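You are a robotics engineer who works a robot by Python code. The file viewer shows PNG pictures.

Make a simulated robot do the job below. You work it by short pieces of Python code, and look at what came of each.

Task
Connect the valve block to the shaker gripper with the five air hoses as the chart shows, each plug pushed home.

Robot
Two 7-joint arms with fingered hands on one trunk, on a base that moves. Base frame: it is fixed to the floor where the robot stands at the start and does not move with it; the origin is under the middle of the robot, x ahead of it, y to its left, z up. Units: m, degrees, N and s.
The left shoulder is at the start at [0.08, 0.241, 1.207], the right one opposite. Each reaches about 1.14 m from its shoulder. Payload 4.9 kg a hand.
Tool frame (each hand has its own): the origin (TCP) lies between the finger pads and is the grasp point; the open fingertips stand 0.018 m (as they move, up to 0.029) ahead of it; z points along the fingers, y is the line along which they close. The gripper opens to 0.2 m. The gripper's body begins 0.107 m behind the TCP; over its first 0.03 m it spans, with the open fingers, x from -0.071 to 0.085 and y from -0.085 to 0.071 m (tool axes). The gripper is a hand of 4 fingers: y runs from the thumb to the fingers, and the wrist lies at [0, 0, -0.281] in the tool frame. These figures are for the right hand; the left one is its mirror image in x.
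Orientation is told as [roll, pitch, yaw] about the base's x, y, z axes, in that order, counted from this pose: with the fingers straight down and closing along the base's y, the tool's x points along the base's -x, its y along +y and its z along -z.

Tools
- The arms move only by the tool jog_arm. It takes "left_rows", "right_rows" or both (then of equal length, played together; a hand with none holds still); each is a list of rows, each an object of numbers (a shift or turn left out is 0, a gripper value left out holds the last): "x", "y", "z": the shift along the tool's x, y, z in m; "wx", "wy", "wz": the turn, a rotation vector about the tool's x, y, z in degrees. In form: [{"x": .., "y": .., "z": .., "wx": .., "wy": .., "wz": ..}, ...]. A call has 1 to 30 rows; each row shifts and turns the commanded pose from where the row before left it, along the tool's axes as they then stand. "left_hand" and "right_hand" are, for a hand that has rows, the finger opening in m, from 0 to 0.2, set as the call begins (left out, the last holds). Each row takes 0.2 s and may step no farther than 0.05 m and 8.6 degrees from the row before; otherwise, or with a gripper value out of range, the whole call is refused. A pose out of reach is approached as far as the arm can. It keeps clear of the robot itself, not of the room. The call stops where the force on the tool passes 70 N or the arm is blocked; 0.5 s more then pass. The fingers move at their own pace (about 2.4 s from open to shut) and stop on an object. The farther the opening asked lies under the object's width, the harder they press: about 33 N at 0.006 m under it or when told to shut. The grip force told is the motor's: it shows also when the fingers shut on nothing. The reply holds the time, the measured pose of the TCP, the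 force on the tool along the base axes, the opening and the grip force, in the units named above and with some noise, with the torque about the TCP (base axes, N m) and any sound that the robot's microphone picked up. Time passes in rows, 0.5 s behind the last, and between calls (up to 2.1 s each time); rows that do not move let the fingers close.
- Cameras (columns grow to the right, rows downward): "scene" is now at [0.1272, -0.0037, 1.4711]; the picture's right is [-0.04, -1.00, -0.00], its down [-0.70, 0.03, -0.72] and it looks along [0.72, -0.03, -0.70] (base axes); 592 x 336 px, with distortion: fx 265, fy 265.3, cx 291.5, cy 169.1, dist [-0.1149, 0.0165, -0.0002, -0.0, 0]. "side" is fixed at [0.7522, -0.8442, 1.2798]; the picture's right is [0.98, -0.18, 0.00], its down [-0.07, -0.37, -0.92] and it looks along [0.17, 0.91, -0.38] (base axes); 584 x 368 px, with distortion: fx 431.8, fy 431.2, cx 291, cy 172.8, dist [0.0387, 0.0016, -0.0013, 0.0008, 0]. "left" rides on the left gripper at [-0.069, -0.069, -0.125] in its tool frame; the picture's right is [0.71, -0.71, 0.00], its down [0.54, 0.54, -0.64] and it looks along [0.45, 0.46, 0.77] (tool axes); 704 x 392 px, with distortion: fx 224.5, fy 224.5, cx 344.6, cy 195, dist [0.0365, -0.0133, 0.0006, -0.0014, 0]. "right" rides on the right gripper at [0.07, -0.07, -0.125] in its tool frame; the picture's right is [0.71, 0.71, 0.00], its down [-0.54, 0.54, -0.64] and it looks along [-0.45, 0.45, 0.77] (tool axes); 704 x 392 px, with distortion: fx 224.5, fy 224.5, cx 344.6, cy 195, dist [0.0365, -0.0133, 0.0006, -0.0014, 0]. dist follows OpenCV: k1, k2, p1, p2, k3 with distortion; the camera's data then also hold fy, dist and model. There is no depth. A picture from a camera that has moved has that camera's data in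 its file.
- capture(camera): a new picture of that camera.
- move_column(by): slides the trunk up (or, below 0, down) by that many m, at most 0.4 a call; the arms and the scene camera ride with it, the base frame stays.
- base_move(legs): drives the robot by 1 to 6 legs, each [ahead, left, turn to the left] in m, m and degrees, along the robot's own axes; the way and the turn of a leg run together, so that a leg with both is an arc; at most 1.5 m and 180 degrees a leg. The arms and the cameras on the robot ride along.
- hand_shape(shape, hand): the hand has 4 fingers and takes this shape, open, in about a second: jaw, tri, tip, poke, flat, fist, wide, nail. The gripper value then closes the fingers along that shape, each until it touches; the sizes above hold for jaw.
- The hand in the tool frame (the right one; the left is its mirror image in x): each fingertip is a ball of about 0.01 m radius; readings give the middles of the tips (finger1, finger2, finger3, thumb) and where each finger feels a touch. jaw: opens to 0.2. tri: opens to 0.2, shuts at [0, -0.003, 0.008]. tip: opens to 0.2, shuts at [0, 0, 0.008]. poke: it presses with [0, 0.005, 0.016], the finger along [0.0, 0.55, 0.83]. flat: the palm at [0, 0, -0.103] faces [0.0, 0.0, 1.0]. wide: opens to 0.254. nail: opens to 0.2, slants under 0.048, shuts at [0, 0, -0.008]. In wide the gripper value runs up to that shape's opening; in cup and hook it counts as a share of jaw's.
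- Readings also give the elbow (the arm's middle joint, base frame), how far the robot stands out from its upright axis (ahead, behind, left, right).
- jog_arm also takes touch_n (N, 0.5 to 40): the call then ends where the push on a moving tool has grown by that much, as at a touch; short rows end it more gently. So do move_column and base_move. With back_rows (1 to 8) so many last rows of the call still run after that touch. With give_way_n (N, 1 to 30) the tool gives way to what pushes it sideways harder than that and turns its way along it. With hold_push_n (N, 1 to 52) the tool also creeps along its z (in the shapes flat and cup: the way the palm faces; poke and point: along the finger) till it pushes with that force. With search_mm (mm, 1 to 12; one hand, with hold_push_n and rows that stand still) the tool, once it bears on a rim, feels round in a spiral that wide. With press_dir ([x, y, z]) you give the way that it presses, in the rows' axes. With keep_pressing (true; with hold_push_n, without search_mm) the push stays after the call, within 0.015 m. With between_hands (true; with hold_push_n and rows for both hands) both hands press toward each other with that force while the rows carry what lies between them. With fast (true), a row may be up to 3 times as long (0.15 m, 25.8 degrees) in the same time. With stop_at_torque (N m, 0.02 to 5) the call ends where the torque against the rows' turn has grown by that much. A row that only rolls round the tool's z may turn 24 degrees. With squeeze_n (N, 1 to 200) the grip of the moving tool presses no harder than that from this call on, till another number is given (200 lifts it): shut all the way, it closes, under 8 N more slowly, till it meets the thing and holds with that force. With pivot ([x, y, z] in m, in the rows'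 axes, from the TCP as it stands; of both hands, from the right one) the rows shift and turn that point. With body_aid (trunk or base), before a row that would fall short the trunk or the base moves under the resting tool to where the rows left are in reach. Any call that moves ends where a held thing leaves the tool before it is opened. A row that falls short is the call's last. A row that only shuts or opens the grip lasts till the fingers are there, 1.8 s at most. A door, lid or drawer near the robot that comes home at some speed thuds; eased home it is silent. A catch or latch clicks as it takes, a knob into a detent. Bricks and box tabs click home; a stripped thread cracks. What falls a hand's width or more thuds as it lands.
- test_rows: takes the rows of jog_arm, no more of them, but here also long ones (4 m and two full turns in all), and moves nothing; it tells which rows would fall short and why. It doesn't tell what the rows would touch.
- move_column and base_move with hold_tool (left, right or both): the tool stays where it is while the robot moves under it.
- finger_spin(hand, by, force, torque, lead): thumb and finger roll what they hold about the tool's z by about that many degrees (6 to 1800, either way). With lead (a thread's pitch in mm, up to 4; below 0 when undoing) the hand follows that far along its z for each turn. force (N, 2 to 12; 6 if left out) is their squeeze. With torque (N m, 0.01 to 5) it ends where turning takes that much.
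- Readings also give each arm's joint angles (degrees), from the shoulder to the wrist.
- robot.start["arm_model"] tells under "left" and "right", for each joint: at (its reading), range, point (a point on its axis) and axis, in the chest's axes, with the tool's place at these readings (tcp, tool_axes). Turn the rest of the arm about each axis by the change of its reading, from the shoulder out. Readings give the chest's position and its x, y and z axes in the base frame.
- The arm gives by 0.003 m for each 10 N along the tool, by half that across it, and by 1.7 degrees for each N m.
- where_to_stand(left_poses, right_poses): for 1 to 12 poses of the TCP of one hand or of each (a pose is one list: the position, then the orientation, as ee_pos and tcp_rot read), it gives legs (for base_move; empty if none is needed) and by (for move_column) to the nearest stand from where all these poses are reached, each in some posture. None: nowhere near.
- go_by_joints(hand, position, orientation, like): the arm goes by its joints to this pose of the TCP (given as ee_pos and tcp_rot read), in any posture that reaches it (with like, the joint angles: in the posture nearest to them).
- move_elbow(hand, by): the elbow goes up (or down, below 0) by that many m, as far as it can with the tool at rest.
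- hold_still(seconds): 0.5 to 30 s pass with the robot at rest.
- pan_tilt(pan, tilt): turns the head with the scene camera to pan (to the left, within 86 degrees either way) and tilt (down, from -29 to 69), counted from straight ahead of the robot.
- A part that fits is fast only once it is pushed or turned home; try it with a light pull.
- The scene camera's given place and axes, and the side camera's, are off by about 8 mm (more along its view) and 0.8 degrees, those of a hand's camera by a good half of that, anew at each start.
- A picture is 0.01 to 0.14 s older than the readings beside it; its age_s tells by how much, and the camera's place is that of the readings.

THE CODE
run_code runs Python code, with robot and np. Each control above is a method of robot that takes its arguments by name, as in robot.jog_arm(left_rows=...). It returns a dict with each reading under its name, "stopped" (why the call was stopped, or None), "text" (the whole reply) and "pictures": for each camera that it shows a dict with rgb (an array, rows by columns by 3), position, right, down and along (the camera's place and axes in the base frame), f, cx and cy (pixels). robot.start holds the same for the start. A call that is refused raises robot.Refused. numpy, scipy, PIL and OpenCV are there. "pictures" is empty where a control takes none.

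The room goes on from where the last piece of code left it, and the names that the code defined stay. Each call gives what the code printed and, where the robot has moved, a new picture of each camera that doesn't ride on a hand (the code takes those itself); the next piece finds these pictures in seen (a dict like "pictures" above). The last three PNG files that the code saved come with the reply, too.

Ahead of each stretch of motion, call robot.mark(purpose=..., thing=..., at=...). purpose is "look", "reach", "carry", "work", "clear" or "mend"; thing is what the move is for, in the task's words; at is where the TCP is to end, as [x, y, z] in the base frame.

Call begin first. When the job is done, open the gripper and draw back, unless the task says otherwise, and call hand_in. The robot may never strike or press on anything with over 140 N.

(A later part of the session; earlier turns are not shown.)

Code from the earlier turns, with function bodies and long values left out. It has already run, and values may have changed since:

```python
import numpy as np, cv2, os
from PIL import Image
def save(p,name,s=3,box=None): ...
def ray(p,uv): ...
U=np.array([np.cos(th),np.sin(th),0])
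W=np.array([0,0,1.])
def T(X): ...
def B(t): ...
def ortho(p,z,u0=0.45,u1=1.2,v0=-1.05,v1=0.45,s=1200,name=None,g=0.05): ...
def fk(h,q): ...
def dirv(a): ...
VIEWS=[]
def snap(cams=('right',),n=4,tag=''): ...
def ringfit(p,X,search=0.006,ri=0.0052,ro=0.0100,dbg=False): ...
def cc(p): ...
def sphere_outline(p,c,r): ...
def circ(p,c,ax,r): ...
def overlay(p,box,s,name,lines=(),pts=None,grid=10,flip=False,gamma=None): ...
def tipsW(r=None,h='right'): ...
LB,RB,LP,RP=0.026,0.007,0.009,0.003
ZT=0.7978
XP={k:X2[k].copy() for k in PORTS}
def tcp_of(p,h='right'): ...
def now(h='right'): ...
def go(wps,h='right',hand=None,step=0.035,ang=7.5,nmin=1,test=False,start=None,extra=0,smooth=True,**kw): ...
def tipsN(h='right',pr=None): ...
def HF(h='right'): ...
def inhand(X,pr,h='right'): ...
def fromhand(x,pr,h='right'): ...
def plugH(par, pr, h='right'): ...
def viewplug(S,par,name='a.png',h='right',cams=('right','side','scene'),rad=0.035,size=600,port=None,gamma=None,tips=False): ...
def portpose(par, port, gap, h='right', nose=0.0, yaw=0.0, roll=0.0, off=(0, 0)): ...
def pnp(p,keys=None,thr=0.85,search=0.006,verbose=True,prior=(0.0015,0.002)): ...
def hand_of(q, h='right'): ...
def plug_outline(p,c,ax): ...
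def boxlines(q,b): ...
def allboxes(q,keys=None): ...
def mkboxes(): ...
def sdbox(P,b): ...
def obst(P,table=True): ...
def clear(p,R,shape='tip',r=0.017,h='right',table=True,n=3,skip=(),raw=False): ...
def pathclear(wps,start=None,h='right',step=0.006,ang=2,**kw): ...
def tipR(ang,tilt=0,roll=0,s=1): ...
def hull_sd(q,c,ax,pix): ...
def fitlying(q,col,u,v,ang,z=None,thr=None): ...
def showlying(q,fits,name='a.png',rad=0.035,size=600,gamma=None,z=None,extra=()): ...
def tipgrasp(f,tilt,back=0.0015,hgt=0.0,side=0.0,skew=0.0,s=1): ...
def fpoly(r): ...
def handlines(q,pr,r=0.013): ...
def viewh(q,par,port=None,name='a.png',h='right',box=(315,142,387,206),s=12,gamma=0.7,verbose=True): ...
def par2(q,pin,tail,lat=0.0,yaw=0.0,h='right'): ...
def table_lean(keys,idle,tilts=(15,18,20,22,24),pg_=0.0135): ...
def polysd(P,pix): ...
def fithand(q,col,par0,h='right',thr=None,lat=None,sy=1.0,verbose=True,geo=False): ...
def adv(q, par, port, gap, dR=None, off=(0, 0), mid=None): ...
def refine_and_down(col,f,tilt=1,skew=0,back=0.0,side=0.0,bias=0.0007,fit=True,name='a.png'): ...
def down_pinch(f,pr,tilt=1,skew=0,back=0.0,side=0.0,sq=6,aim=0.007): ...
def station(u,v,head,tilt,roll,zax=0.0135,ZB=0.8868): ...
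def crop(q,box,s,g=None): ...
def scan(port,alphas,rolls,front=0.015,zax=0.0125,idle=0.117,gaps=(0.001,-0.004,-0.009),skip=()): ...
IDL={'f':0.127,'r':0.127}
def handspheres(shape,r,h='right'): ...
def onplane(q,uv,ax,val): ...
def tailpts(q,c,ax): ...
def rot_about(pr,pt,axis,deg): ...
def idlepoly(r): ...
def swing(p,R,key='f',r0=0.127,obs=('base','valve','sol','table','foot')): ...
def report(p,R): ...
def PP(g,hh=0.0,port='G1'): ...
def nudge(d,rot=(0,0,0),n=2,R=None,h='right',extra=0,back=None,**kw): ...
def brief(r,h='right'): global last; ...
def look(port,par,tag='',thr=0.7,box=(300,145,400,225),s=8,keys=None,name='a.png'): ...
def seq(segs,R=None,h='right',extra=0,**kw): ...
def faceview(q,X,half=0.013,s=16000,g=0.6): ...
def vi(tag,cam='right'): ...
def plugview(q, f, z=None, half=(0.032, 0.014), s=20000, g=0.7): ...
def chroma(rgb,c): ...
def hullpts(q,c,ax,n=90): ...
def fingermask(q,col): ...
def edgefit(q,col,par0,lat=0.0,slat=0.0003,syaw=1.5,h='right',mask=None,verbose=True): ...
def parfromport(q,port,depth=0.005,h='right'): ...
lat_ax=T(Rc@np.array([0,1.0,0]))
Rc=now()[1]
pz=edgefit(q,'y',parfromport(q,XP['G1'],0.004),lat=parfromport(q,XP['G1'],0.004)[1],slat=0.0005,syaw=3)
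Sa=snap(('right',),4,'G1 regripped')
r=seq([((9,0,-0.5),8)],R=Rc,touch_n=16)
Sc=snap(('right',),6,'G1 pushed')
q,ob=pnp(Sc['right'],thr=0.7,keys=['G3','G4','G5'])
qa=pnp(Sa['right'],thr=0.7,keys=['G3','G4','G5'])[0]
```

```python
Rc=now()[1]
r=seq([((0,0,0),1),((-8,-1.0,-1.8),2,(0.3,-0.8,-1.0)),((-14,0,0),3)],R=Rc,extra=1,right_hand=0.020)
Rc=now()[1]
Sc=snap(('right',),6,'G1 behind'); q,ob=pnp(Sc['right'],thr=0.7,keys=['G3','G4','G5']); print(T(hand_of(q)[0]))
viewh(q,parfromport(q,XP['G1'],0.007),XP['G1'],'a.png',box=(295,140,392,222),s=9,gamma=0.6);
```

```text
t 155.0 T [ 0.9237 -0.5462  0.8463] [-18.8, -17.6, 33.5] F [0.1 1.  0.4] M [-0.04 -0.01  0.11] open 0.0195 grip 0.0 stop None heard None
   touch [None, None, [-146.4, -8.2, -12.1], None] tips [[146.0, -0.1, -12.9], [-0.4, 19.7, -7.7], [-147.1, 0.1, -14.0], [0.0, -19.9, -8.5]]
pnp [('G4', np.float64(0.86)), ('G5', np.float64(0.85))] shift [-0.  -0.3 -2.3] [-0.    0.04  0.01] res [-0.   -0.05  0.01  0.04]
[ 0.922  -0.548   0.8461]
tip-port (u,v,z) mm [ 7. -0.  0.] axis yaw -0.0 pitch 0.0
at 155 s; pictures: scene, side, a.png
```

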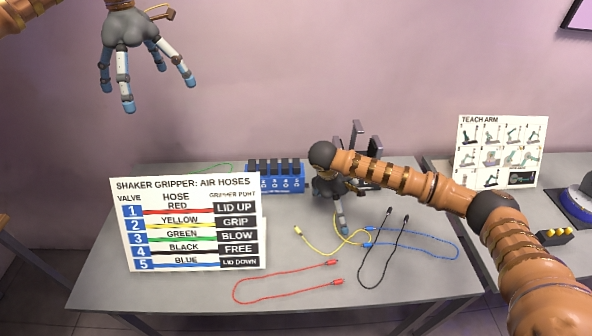

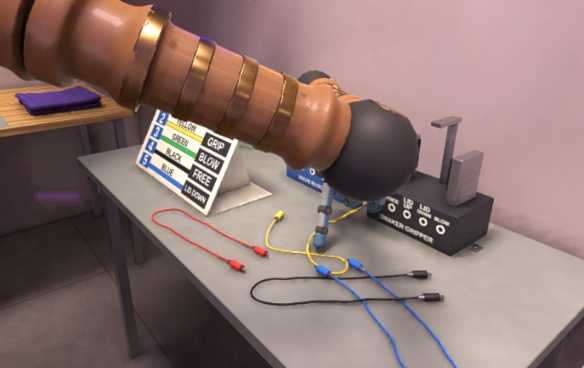

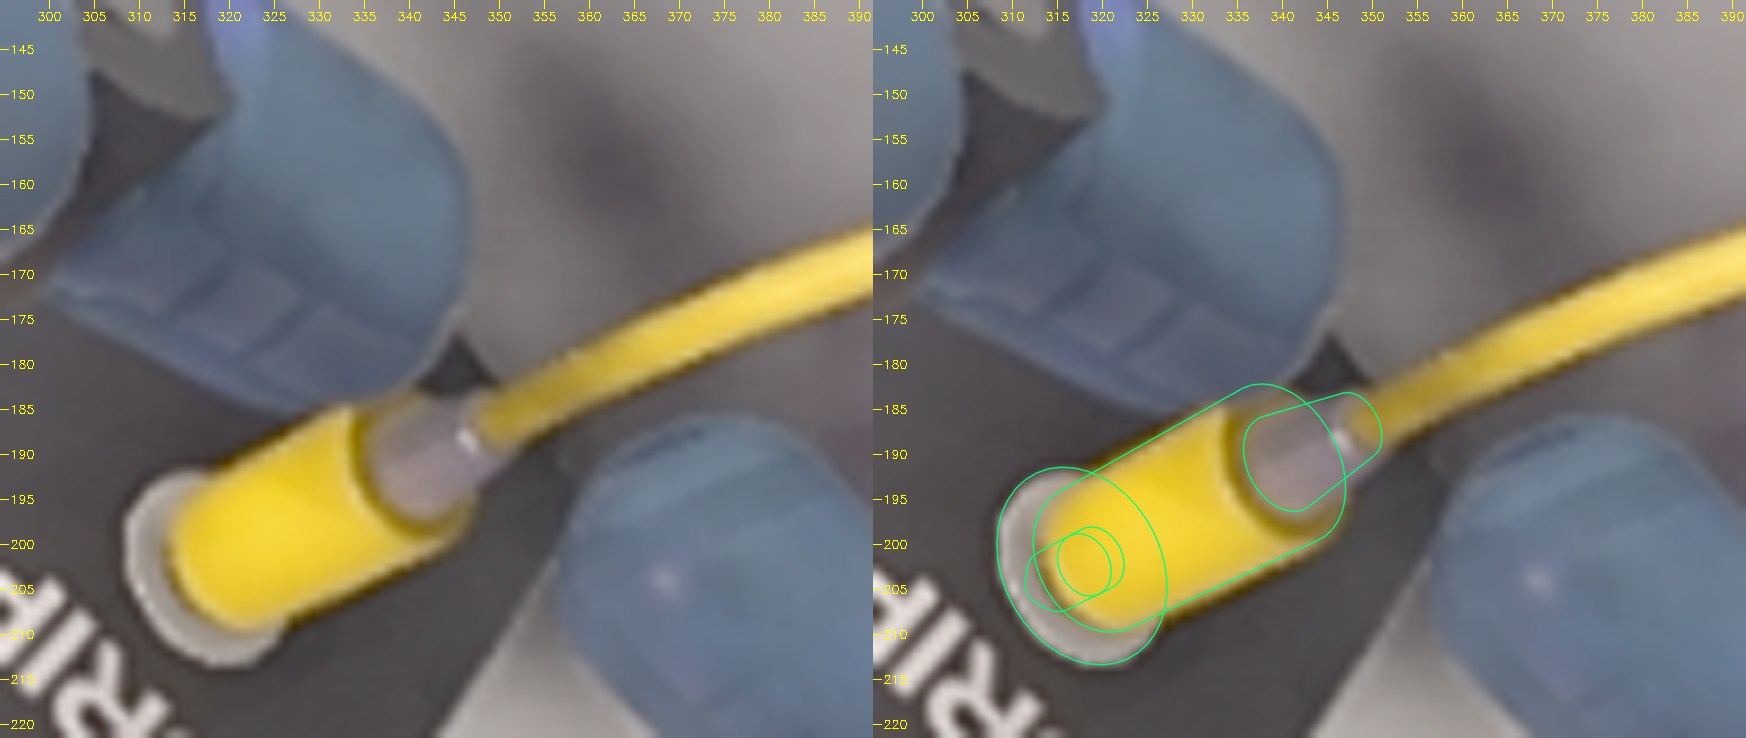

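```python
r=seq([((0,0.6,0),1),((7,0,0),4)],R=Rc,extra=2,right_hand=0.003,squeeze_n=20)
Sc=snap(('right',),6,'G1 shoulder'); q,ob=pnp(Sc['right'],thr=0.7,keys=['G3','G4','G5']); print(T(hand_of(q)[0]))
viewh(q,parfromport(q,XP['G1'],0.007),XP['G1'],'a.png',box=(295,140,392,222),s=9,gamma=0.6);
```

```text
t 157.7 T [ 0.927  -0.5453  0.851 ] [-18.8, -18.6, 33.8] F [-12.4   1.3   7. ] M [-0.06 -0.41  0.29] open 0.0 grip 19.5 stop None heard None
   touch [[136.8, 4.9, 6.5], [1.0, 4.0, -6.1], [-134.0, -0.9, 1.2], [-1.1, -1.3, -4.4]] tips [[126.0, -0.5, 1.9], [1.2, 9.9, -8.4], [-135.6, 1.3, -4.1], [-0.4, -8.3, -7.5]]
pnp [('G3', np.float64(0.84)), ('G4', np.float64(0.87))] shift [-0.1  0.4 -1.6] [ 0.    0.03 -0.01] res [ 0.02 -0.05 -0.01  0.04]
[ 0.9253 -0.546   0.8498]
tip-port (u,v,z) mm [ 7. -0.  0.] axis yaw 0.0 pitch -0.0
at 158 s; pictures: scene, side, a.png
```

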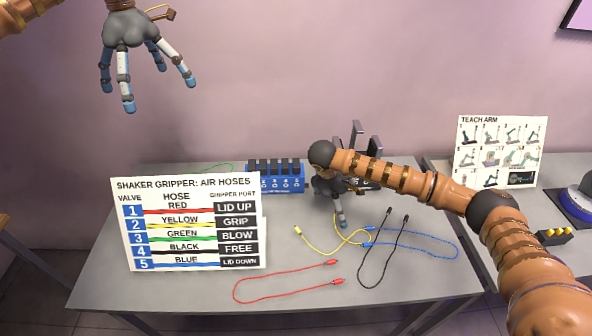

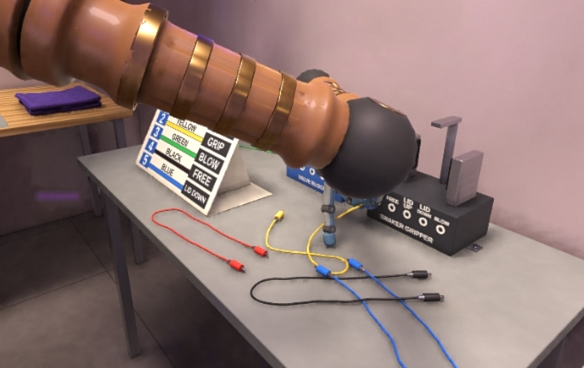

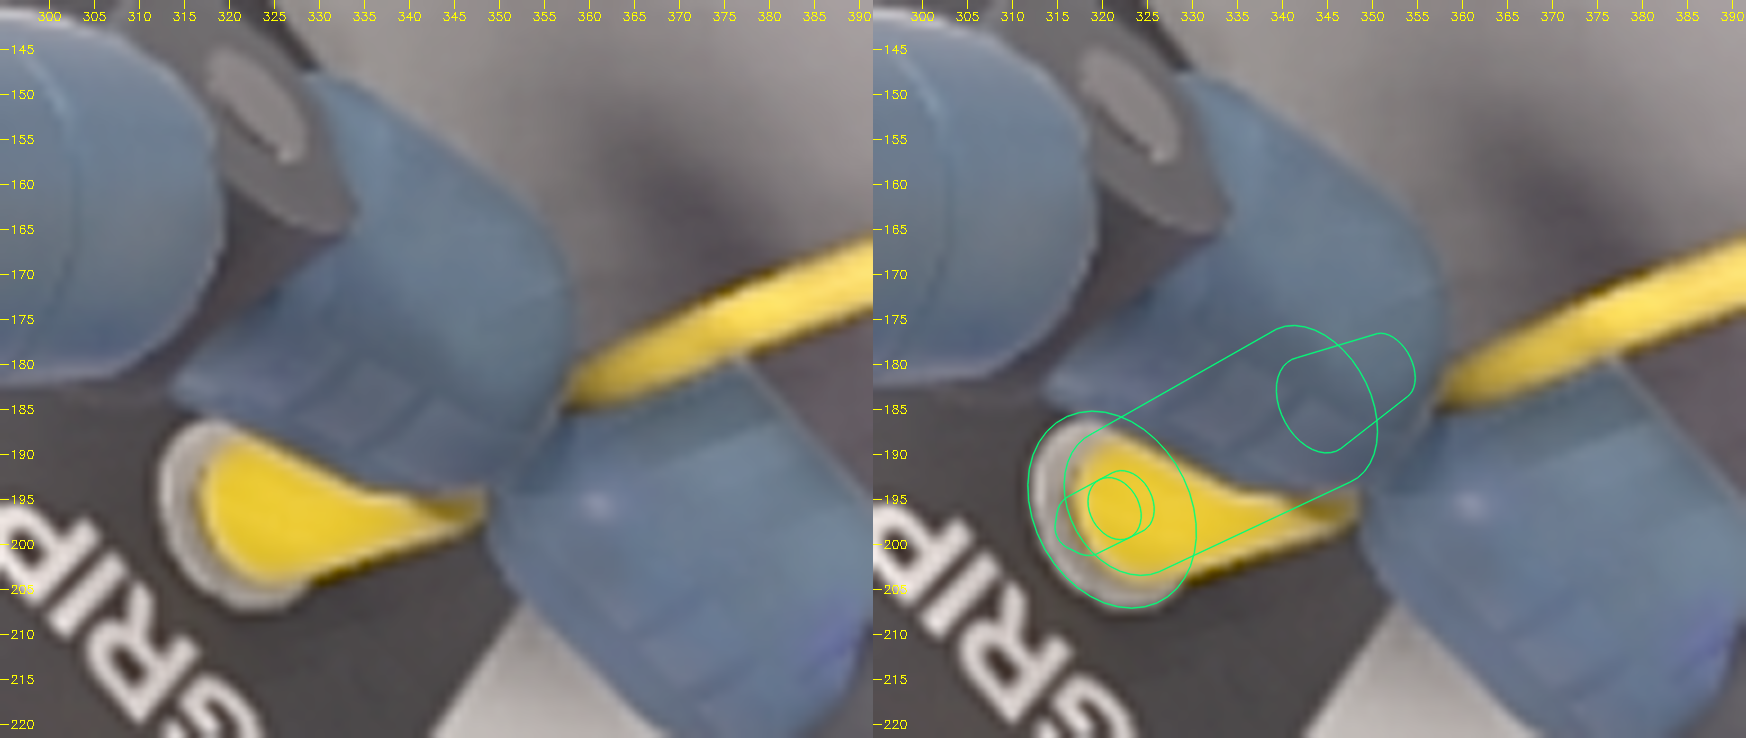

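```python
r=seq([((-4.5,0.8,0.8),3,(0,-1.8,0.5))],R=Rc,extra=1,right_hand=0.016)
Rc=now()[1]
r=seq([((0,0,0),4)],R=Rc,right_hand=0.0,squeeze_n=2)
r=seq([((6,0,0),4)],R=Rc,extra=2)
Sc=snap(('right',),6,'G1 shoulder2'); q,ob=pnp(Sc['right'],thr=0.7,keys=['G3','G4','G5']); print(T(hand_of(q)[0]))
viewh(q,parfromport(q,XP['G1'],0.007),XP['G1'],'a.png',box=(295,140,392,222),s=9,gamma=0.6);
```

```text
t 161.5 T [ 0.9248 -0.5455  0.8486] [-18.7, -19.6, 34.1] F [0.1 0.2 0.7] M [ 0.01  0.02 -0.01] open 0.0162 grip 0.1 stop None heard None
   touch [] tips [[145.3, -0.4, -12.5], [-0.1, 17.4, -7.6], [-144.9, -0.3, -12.7], [-0.3, -18.1, -7.3]]
t 163.1 T [ 0.9246 -0.5452  0.8489] [-18.8, -19.3, 34.1] F [-0.7 -0.2  0.1] M [-0.01  0.17 -0.03] open 0.0001 grip 2.2 stop None heard None
   touch [[142.2, 2.8, 0.3], [0.0, 2.8, -3.5], None, [0.6, -2.7, -3.6]] tips [[138.7, -0.1, -7.2], [0.0, 10.5, -5.7], [-139.0, 0.1, -8.6], [-0.8, -9.9, -7.1]]
t 164.4 T [ 0.9296 -0.5449  0.8497] [-18.8, -19.2, 34.1] F [-9.8 -0.3  0.2] M [-0.    0.06  0.02] open 0.0001 grip 1.6 stop None heard None
   touch [[141.9, 2.0, 0.9], [-0.1, 3.1, -5.2], [-136.6, -6.0, -2.3], [-3.6, -4.2, -0.3]] tips [[138.3, 0.1, -7.6], [1.4, 11.3, -6.3], [-136.3, 0.7, -5.6], [-0.8, -9.9, -7.1]]
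pnp [('G3', np.float64(0.87)), ('G4', np.float64(0.88))] shift [ 0.6 -0.9 -1.8] [ 0.01  0.02 -0.01] res [-0.01 -0.07  0.    0.06]
[ 0.9283 -0.5463  0.8476]
tip-port (u,v,z) mm [ 7. -0.  0.] axis yaw 0.0 pitch -0.0
at 165 s; pictures: scene, side, a.png
```

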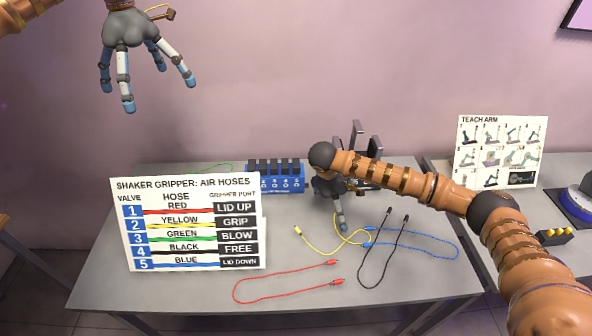

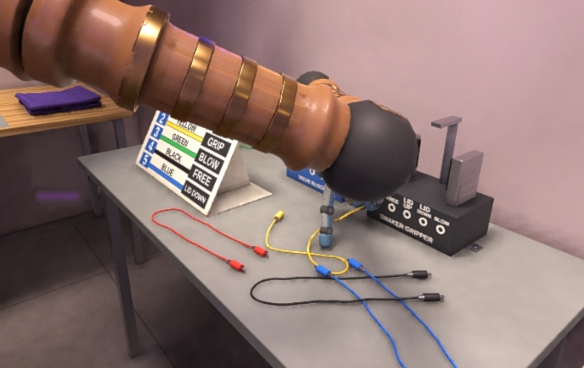

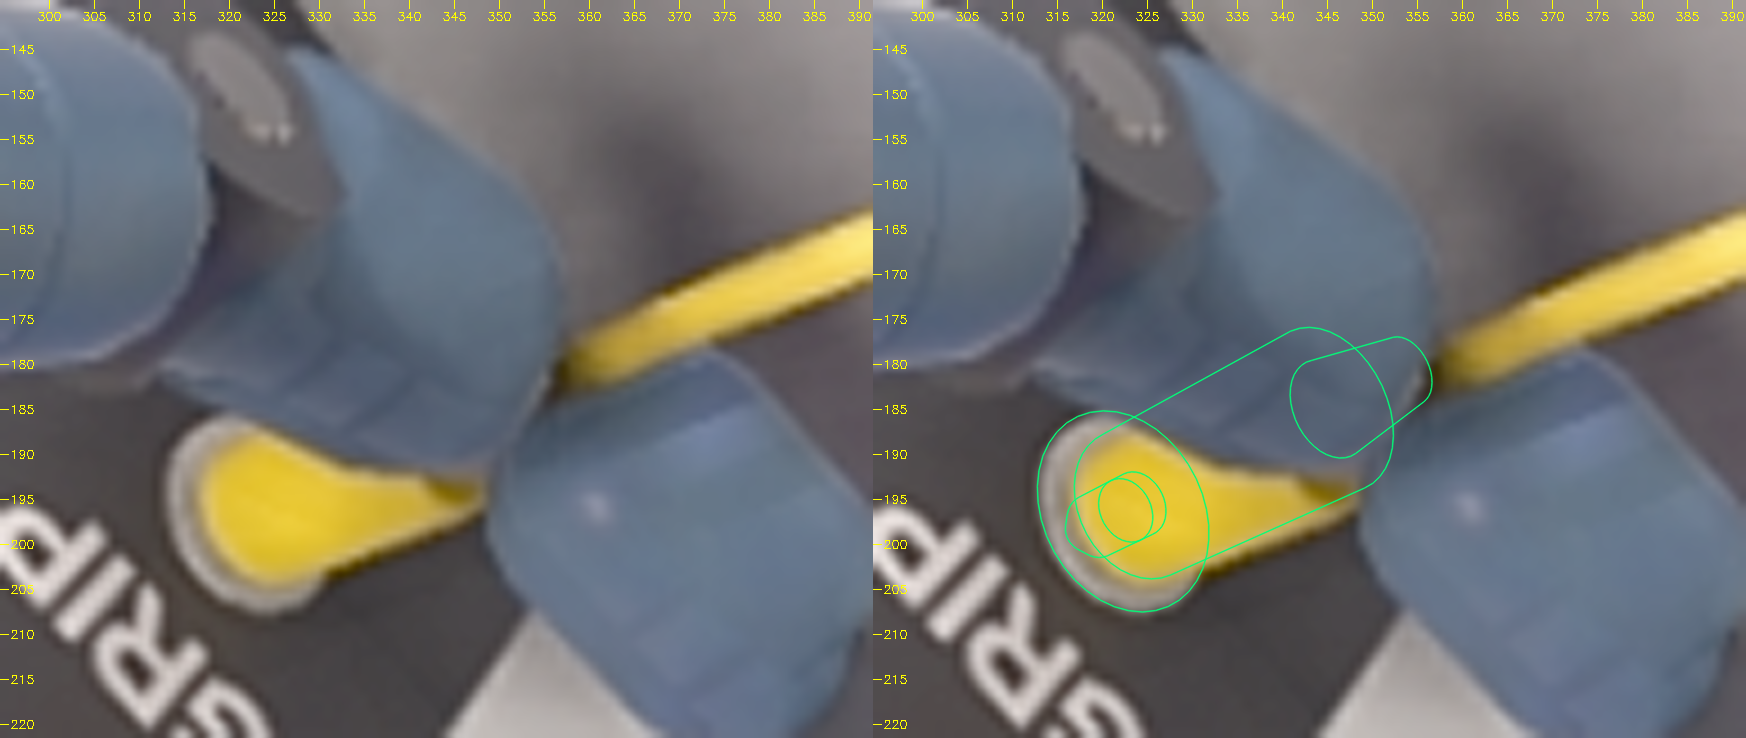

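```python
qprev=q
r=seq([((3,0,-0.3),3)],R=Rc,extra=2)
Sc=snap(('right',),8,'G1 shoulder3'); q,ob=pnp(Sc['right'],thr=0.7,keys=['G3','G4','G5']); print(T(hand_of(q)[0]))
viewh(q,parfromport(q,XP['G1'],0.009),XP['G1'],'a.png',box=(295,140,392,222),s=9,gamma=0.6)
def ringc(q,k):
    uv,s_=ringfit(q,XP[k],search=0.003); o=q['position']; dd=ray(q,uv); return o+dd*((XP[k]-o)@U)/(dd@U),s_
Image.fromarray(np.hstack([faceview(pnp(VIEWS[vi(t)],thr=0.7,keys=['G3','G4','G5'],verbose=False)[0],XP['G1'],half=0.015,s=13000) for t in ('G1 opened','G1 behind','G1 shoulder2','G1 shoulder3')])).save('b.png')
```

```text
t 167.8 T [ 0.9311 -0.5459  0.8476] [-18.9, -19.3, 34.1] F [-11.6  -0.6   0.4] M [-0.05  0.04  0.01] open 0.0001 grip 2.0 stop None heard snap
   touch [[140.5, 1.9, 0.7], [-0.7, 3.1, -5.3], [-135.9, -4.4, -1.9], [-3.4, -3.9, -0.1]] tips [[138.3, 0.1, -7.6], [1.4, 11.3, -6.3], [-136.3, 0.7, -5.6], [-0.8, -9.9, -7.1]]
pnp [('G3', np.float64(0.88)), ('G4', np.float64(0.87))] shift [ 0.4 -1.  -1.2] [ 0.01  0.01 -0.01] res [-0.   -0.05 -0.    0.04]
[ 0.9302 -0.5469  0.8472]
tip-port (u,v,z) mm [ 9. -0.  0.] axis yaw -0.0 pitch 0.0
at 168 s; pictures: scene, side, a.png, b.png
```

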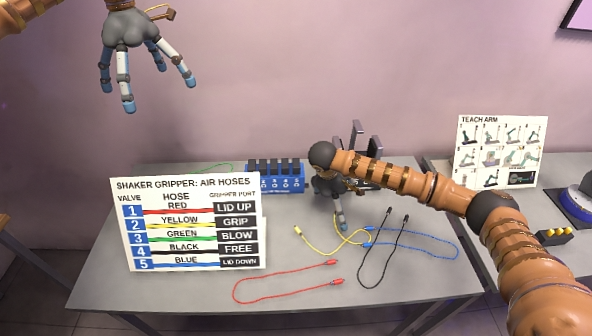

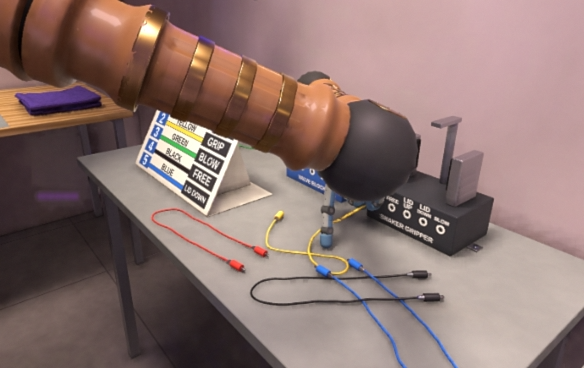

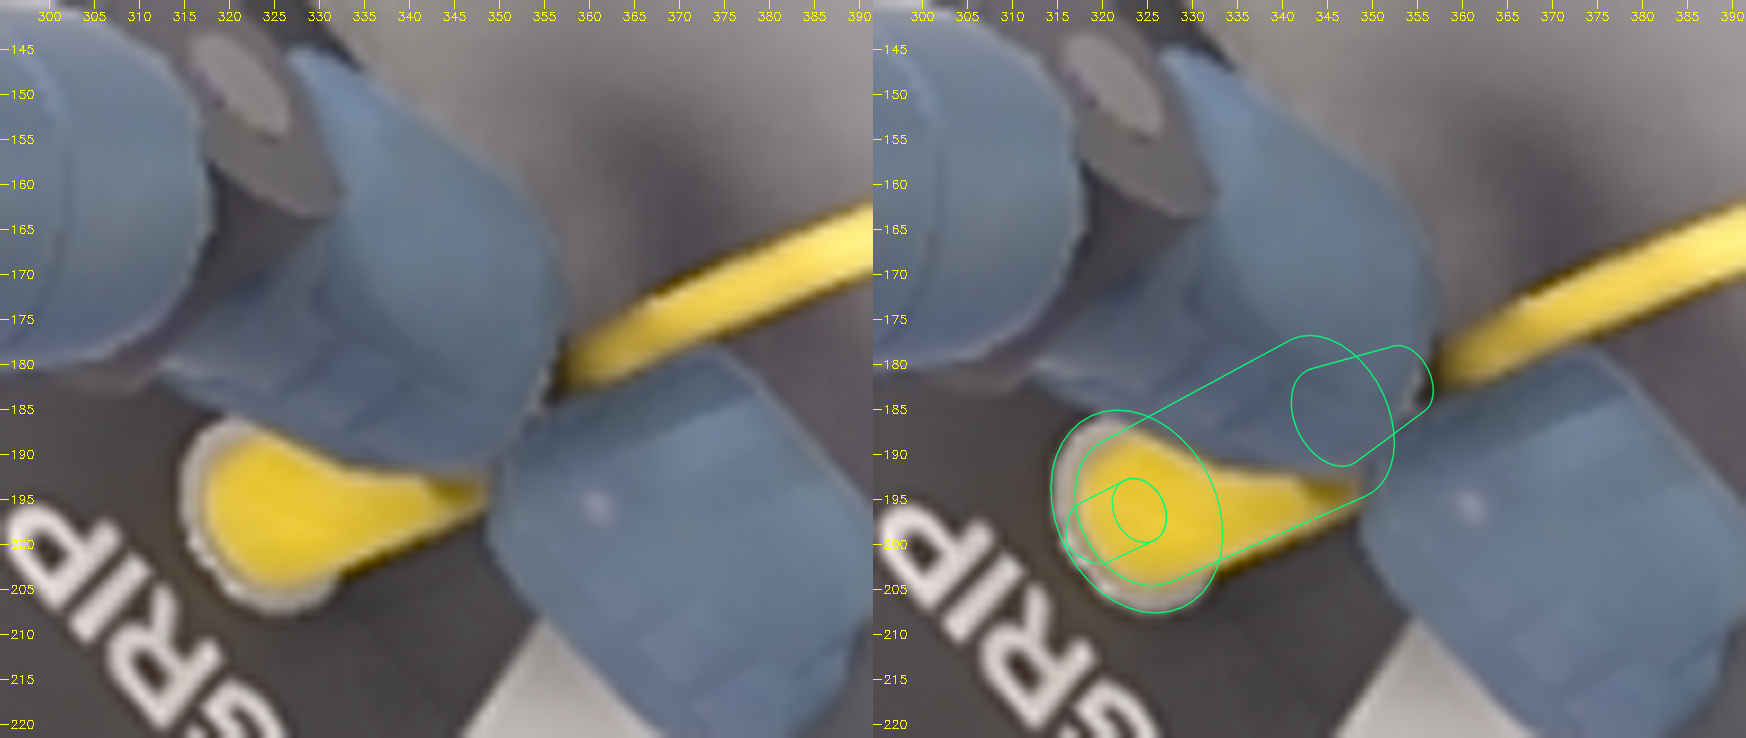

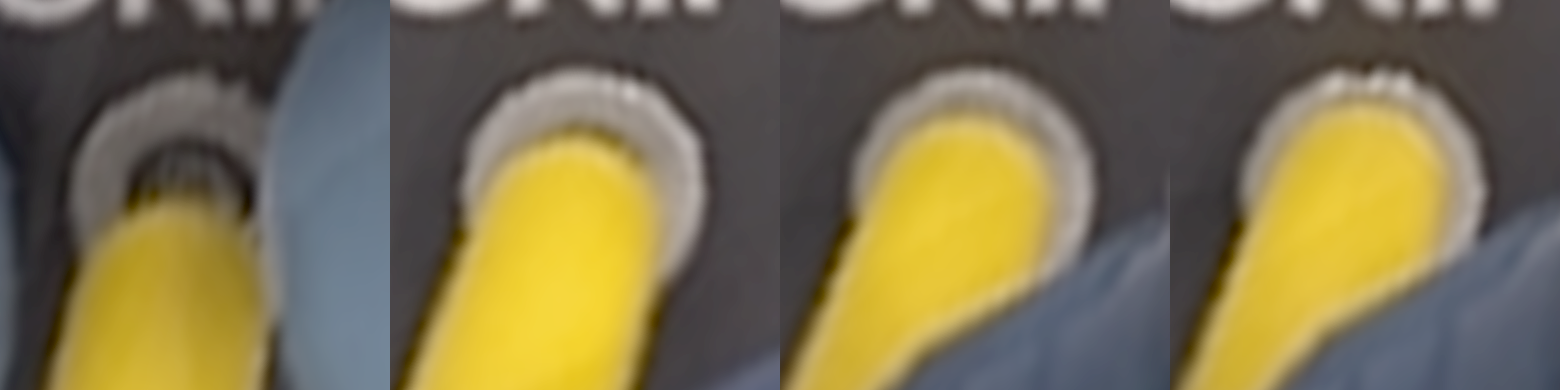

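```python
r=seq([((-4.5,0,0),3)],R=Rc,extra=2)
Sc=snap(('right',),4,'G1 pulled'); qp=pnp(Sc['right'],thr=0.7,keys=['G3','G4','G5'])[0]
Image.fromarray(np.hstack([faceview(x,XP['G1'],half=0.015,s=13000) for x in (q,qp)])).save('b.png')
pr=now()
w=[(pr[0]+B([-0.004,0.007,0.022]),pr[1]),(B([0.875,-0.50,0.895]),tipR(12,14,-8)),(B([0.80,-0.445,0.885]),tipR(22,7,0))]
IDL.update(f=0.146,r=0.146); print(pathclear(w,start=pr,shape='nail',r=0.022),clear(*w[-1],'tip',0.11))
robot.mark(purpose='clear',thing='yellow hose plug',at=[float(x) for x in w[-1][0]])
r=go(w,start=pr,step=0.025,hand=0.03)
robot.mark(purpose='reach',thing='yellow hose, second plug',at=[float(x) for x in B([0.79,-0.41,0.819])])
r=robot.hand_shape(shape='tip',hand='right'); brief(r)
S=snap(('right','scene','side'),4,'after G1'); q=cc(S['right'])
i1=ortho(q,ZT+0.005,0.58,1.0,-0.72,-0.30,s=1800,g=0.04); i2=ortho(cc(S['scene']),ZT+0.005,0.58,1.0,-0.72,-0.30,s=1800,g=0.04)
Image.fromarray(np.hstack([i1,i2])).save('a.png'); save(S['right'],'c.png',2)
```

```text
t 171.5 T [ 0.9308 -0.5456  0.8478] [-18.9, -19.4, 34.1] F [-1.8  0.1 -0.1] M [-0.03  0.09  0.05] open 0.0001 grip 1.9 stop None heard None
   touch [[140.9, 2.4, 1.3], [0.1, 3.1, -4.2], [-135.9, -6.9, -3.0], [0.8, -3.2, -2.2]] tips [[138.3, 0.1, -7.6], [1.4, 11.3, -6.3], [-136.3, 0.7, -5.6], [-0.8, -9.9, -7.1]]
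pnp [('G3', np.float64(0.87)), ('G4', np.float64(0.87))] shift [ 0.4 -1.  -1.2] [ 0.01  0.01 -0.01] res [-0.   -0.05  0.    0.04]
[(4.1, 'jawL', 'f-x2', 0.03), (5.8, 'sol5', 'f-x2', 0.77), (10.5, 'table', 'f+x2', 0.03), (19.6, 'base', 'f-x2', 0.03), (25.1, 'padL', 'f-x2', 0.03)] [(31.1, 'valve', 'f-x2'), (33.0, 'sol5', 'f-x2'), (35.3, 'sol4', 'f-x2')]
t 174.6 stop None | T [ 0.8008 -0.4446  0.8847] rpy [-0.1, -7.1, 49.9] F [-0.1 -0.2  0. ] M [ 0.03 -0.01 -0.01] open 0.0292 grip 0.1 q [40.5, 63.3, -89.2, 111.4, 59.5, -95.3, -43.6] elb [ 0.57 -0.82  1.11] {"right joints allow a turn about the tool's z of": [230.0, -140.0]}
 settled [ 0.7985 -0.4445  0.8838] err [-1.5  0.5 -1.2] [-0.13 -0.26 -0.5 ]
t 175.5 T [ 0.8009 -0.4448  0.8847] [-0.1, -7.1, 49.9] F [ 0.3 -0.1 -0.2] M [-0.05 -0.02 -0.04] open 0.1893 grip 0.1 stop None heard None
   touch [] tips [[146.4, -0.1, -13.4], [-0.5, 108.1, 9.0], [-146.3, -0.3, -13.6], [0.0, -106.7, 8.3]]
at 176 s; pictures: scene, side, b.png, a.png, c.png
```

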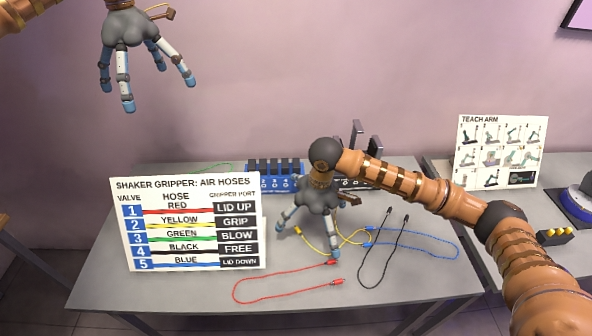

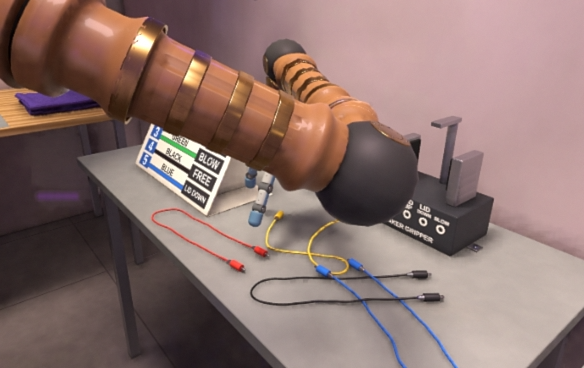

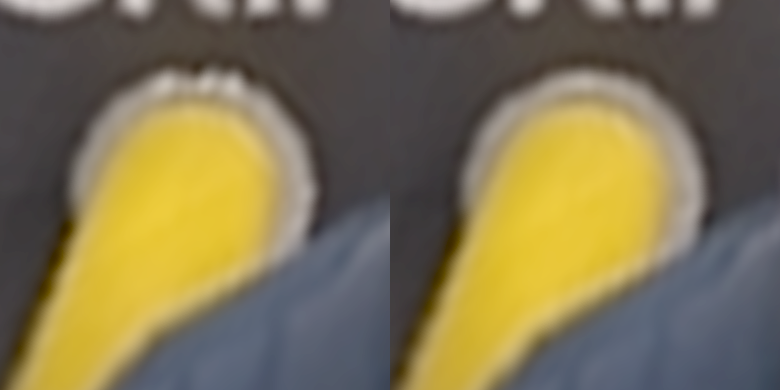

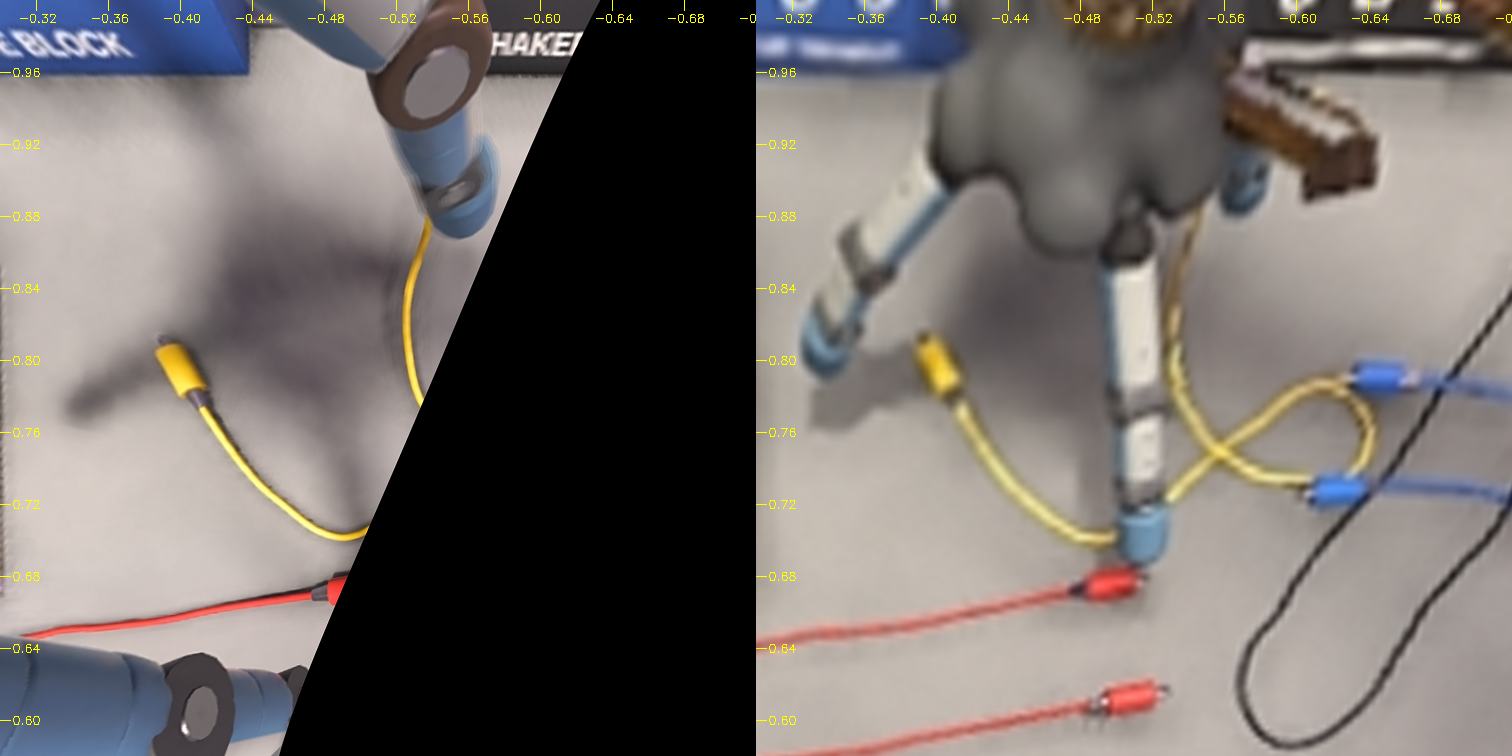

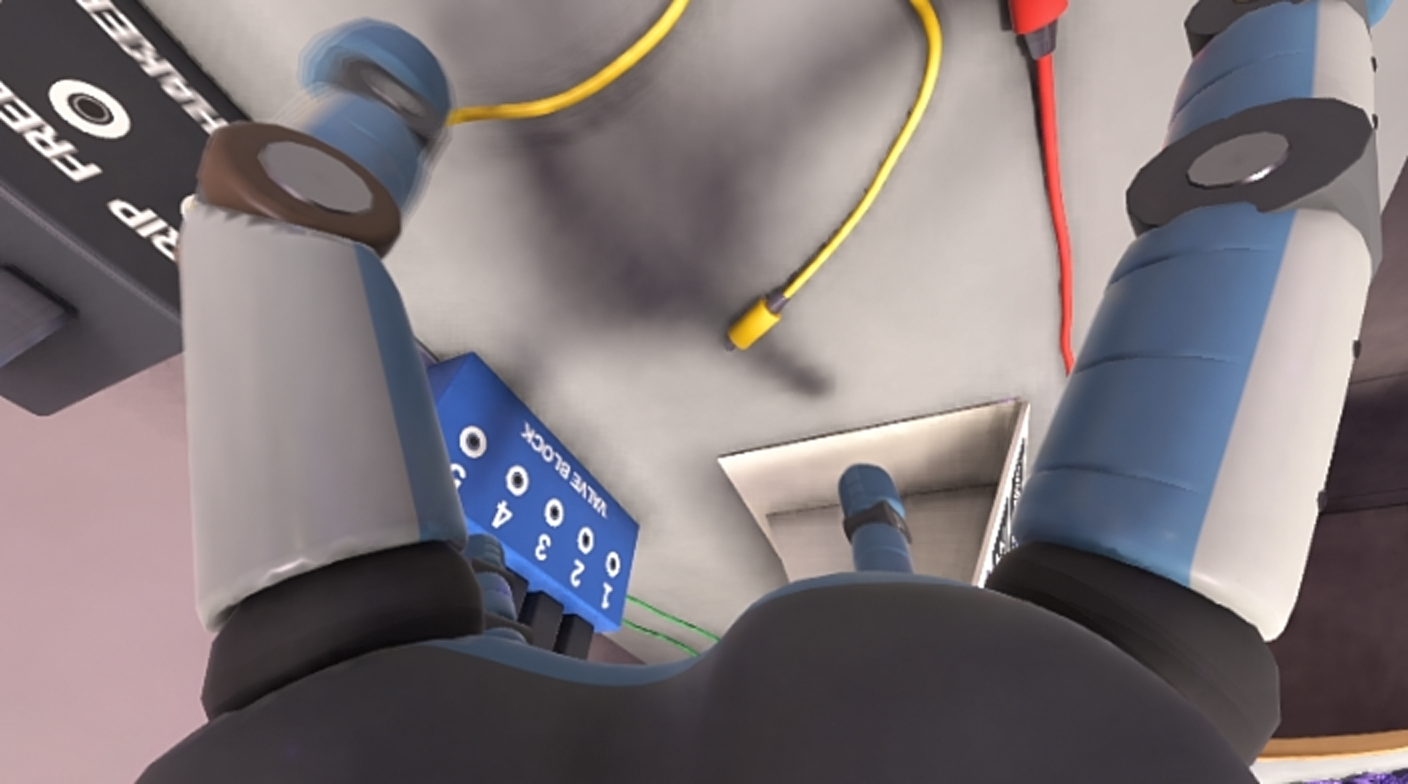

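```python
f=fitlying(q,'y',0.795,-0.400,33); print(np.round(f,4))
def tipgrasp2(f,tilt,back=0.004,skew=0.0,side=0.0,dz=0.0):
    R=tipR(f[2]+skew,tilt); c=B([f[0],f[1],0])-back*dirv(f[2])+side*dirv(f[2]+90)+W*(0.8003+0.0115+dz+0.006*np.sin(np.radians(tilt)))
    return c-R@np.array([0,0,0.008]),R
pg,Rg=tipgrasp2(f,5.5,skew=-6); print(T(pg),clear(pg,Rg,'tip',0.022))
r=go([(pg+0.016*W,Rg)],hand=0.024,nmin=10); 
q,pr,f2=refine_and_down('y',f)
```

```text
[ 0.7944 -0.4014 29.3597]
[ 0.7902 -0.4036  0.8203] [(5.7, 'table', 'f+y2'), (29.8, 'valve', 'f-x2'), (43.4, 'chart', 'palm')]
t 178.2 stop None | T [ 0.7947 -0.4038  0.8378] rpy [0.2, -5.6, 51.9] F [-0.1  0.5 -0.8] M [ 0.02  0.01 -0.02] open 0.041 grip 0.0 q [35.7, 60.5, -91.4, 106.8, 57.0, -93.0, -44.0] elb [ 0.59 -0.79  1.09] {"right joints allow a turn about the tool's z of": [240.0, -140.0]}
 settled [ 0.7933 -0.4033  0.839 ] err [3.1 0.3 2.6] [ 0.16 -0.06  0.13]
fit [ 0.7964 -0.4008 29.5208] moved mm [2.  0.5]
at 178 s; pictures: scene, side, a.png
```

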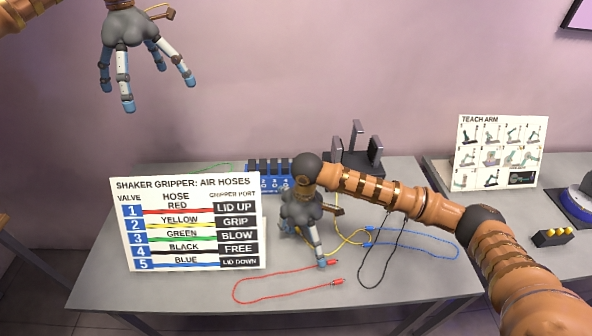

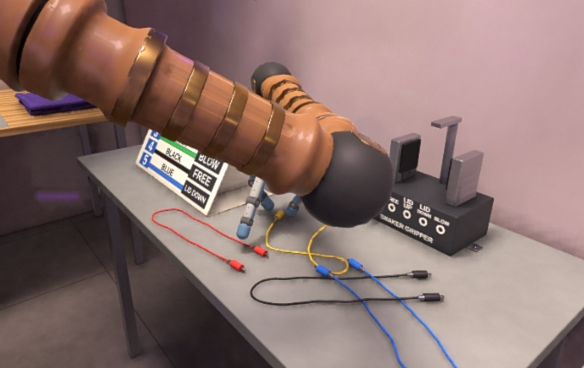

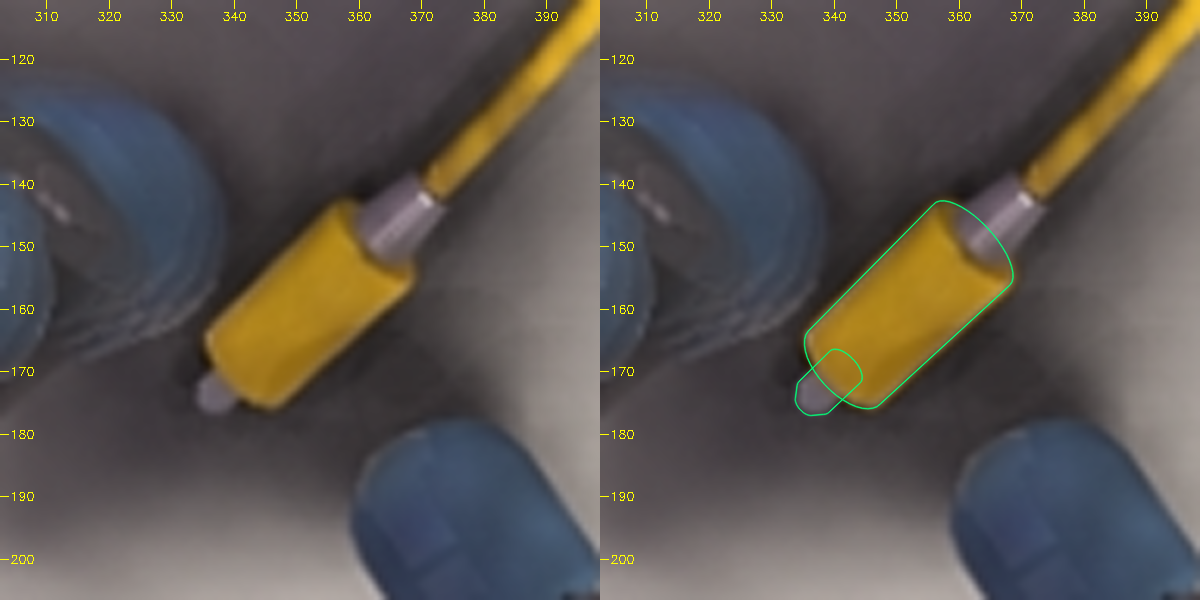

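```python
pg,Rg=tipgrasp2(f2,5.5,skew=-5)
r=go([(pg+0.003*W,Rg),(pg-0.005*W,Rg)],start=pr,step=0.005,touch_n=4,smooth=False)
Sa=snap(('right',),n=2,tag='y2 down')
r=robot.jog_arm(right_rows=[dict(x=0.0)]*3,right_hand=0.0,squeeze_n=14,hold_push_n=4); brief(r)
Sb=snap(('right',),n=3,tag='y2 pinched')
robot.mark(purpose='carry',thing='yellow hose plug to valve 2',at=[float(x) for x in XP['V2']-0.02*U+0.012*W])
pr=now()
r=go([(pr[0]+0.012*W,pr[1]),(pr[0]+B([0.012,0.008,0.045]),tipR(18,8,0))],start=pr,step=0.015); brief(r)
Sc=snap(('right',),n=6,tag='y2 lifted')
Image.fromarray(np.hstack([overlay(cc(x['right']),(315,135,395,205),7,None,[],grid=5,gamma=0.7) for x in (Sa,Sb,Sc)])).save('a.png')
```

```text
t 180.2 stop stopped in row 6 (right hand): the force on the tool changed by as much as was asked; the commanded pose now lies on the row's line, as far along as the tool got | T [ 0.7923 -0.4046  0.8194] rpy [-0.1, -5.2, 53.2] F [-0.5 -0.4  3.2] M [-0.    0.01  0.  ] open 0.0242 grip 0.0 q [35.8, 60.1, -93.2, 105.4, 56.3, -91.2, -45.6] elb [ 0.59 -0.79  1.09] {'right_touch': [None, [0.0063, 0.0199, 0.0187], None, [0.007, -0.022, 0.0188]], "right joints allow a turn about the tool's z of": [250.0, -140.0], 'stopped in row 6 (right hand)': "the force on the tool changed by as much as was asked; the commanded pose now lies on the row's line, as far along as the tool got"}
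 settled [ 0.7915 -0.405   0.8211] err [-0.7 -1.9  5.7] [-0.23  0.24  0.22]
t 181.7 T [ 0.7923 -0.4048  0.8194] [-0.1, -5.1, 53.2] F [-0.2 -0.2  3.1] M [-0.14  0.21  0.03] open 0.0101 grip 14.3 stop None heard None
   touch [None, [-0.4, 6.2, 8.4], None, [1.2, -6.9, 9.7]] tips [[132.8, 0.0, -3.3], [-0.2, 13.3, 7.6], [-132.2, 0.0, -1.7], [-0.3, -13.5, 6.7]]
t 183.4 stop None | T [ 0.8056 -0.395   0.8635] rpy [0.2, -8.3, 46.6] F [-1.2 -0.3 -0.4] M [-0.03 -0.01 -0.02] open 0.0101 grip 13.9 q [34.7, 61.1, -89.1, 108.0, 55.7, -94.1, -38.1] elb [ 0.59 -0.79  1.1 ] {'right_touch': [None, [-0.0003, 0.0058, 0.0091], None, [0.0011, -0.0065, 0.0088]], "right joints allow a turn about the tool's z of": [230.0, -150.0]}
 settled [ 0.8048 -0.3964  0.8636] err [ 1.7 -0.7 -2. ] [ 0.15 -0.24  0.19]
t 183.4 T [ 0.8056 -0.395   0.8635] [0.2, -8.3, 46.6] F [-1.2 -0.3 -0.4] M [-0.03 -0.01 -0.02] open 0.0101 grip 13.9 stop None heard None
   touch [None, [-0.3, 5.8, 9.1], None, [1.1, -6.5, 8.8]] tips [[116.3, -0.3, 5.4], [-0.2, 13.3, 7.6], [-116.0, -0.5, 5.6], [-0.3, -13.5, 6.7]]
at 183 s; pictures: scene, side, a.png
```

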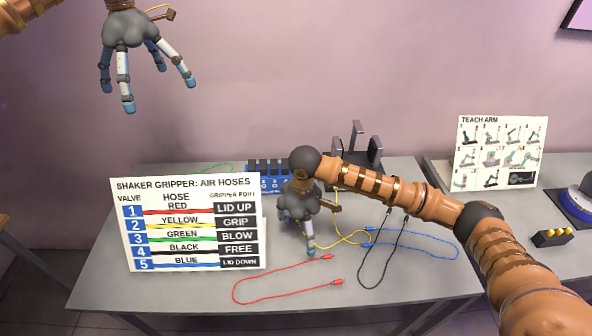

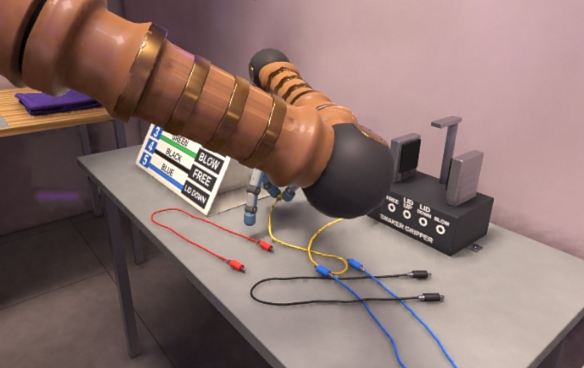

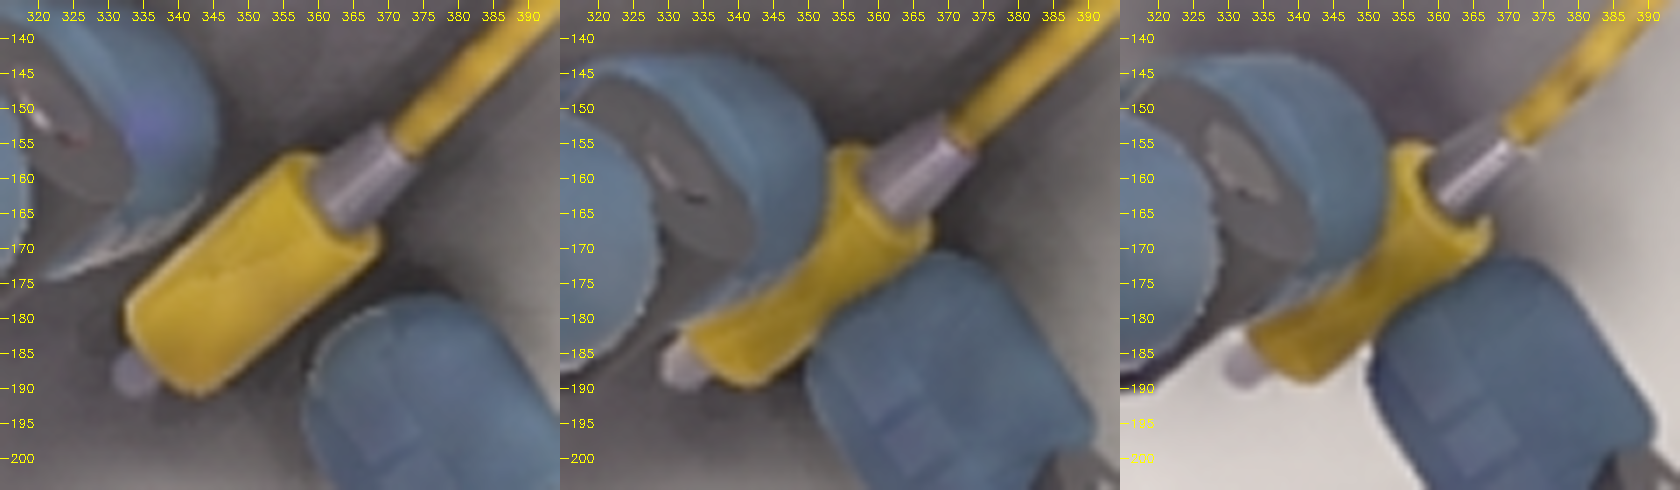

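```python
import inspect
S=snap(('right','scene','side'),4,'y2 held')
q=S['right']
Image.fromarray(cv2.resize(q['rgb'],None,fx=2,fy=2,interpolation=cv2.INTER_CUBIC)).save('a.png')
Image.fromarray(overlay(q,(315,135,395,205),12,None,[],grid=5,gamma=0.7)).save('b.png')
Image.fromarray(np.vstack([cv2.resize(S['scene']['rgb'],(1184,672),interpolation=cv2.INTER_CUBIC),cv2.resize(S['side']['rgb'],(1184,746),interpolation=cv2.INTER_CUBIC)])).save('c.png')
```

```text
at 183 s; pictures: a.png, b.png, c.png
```

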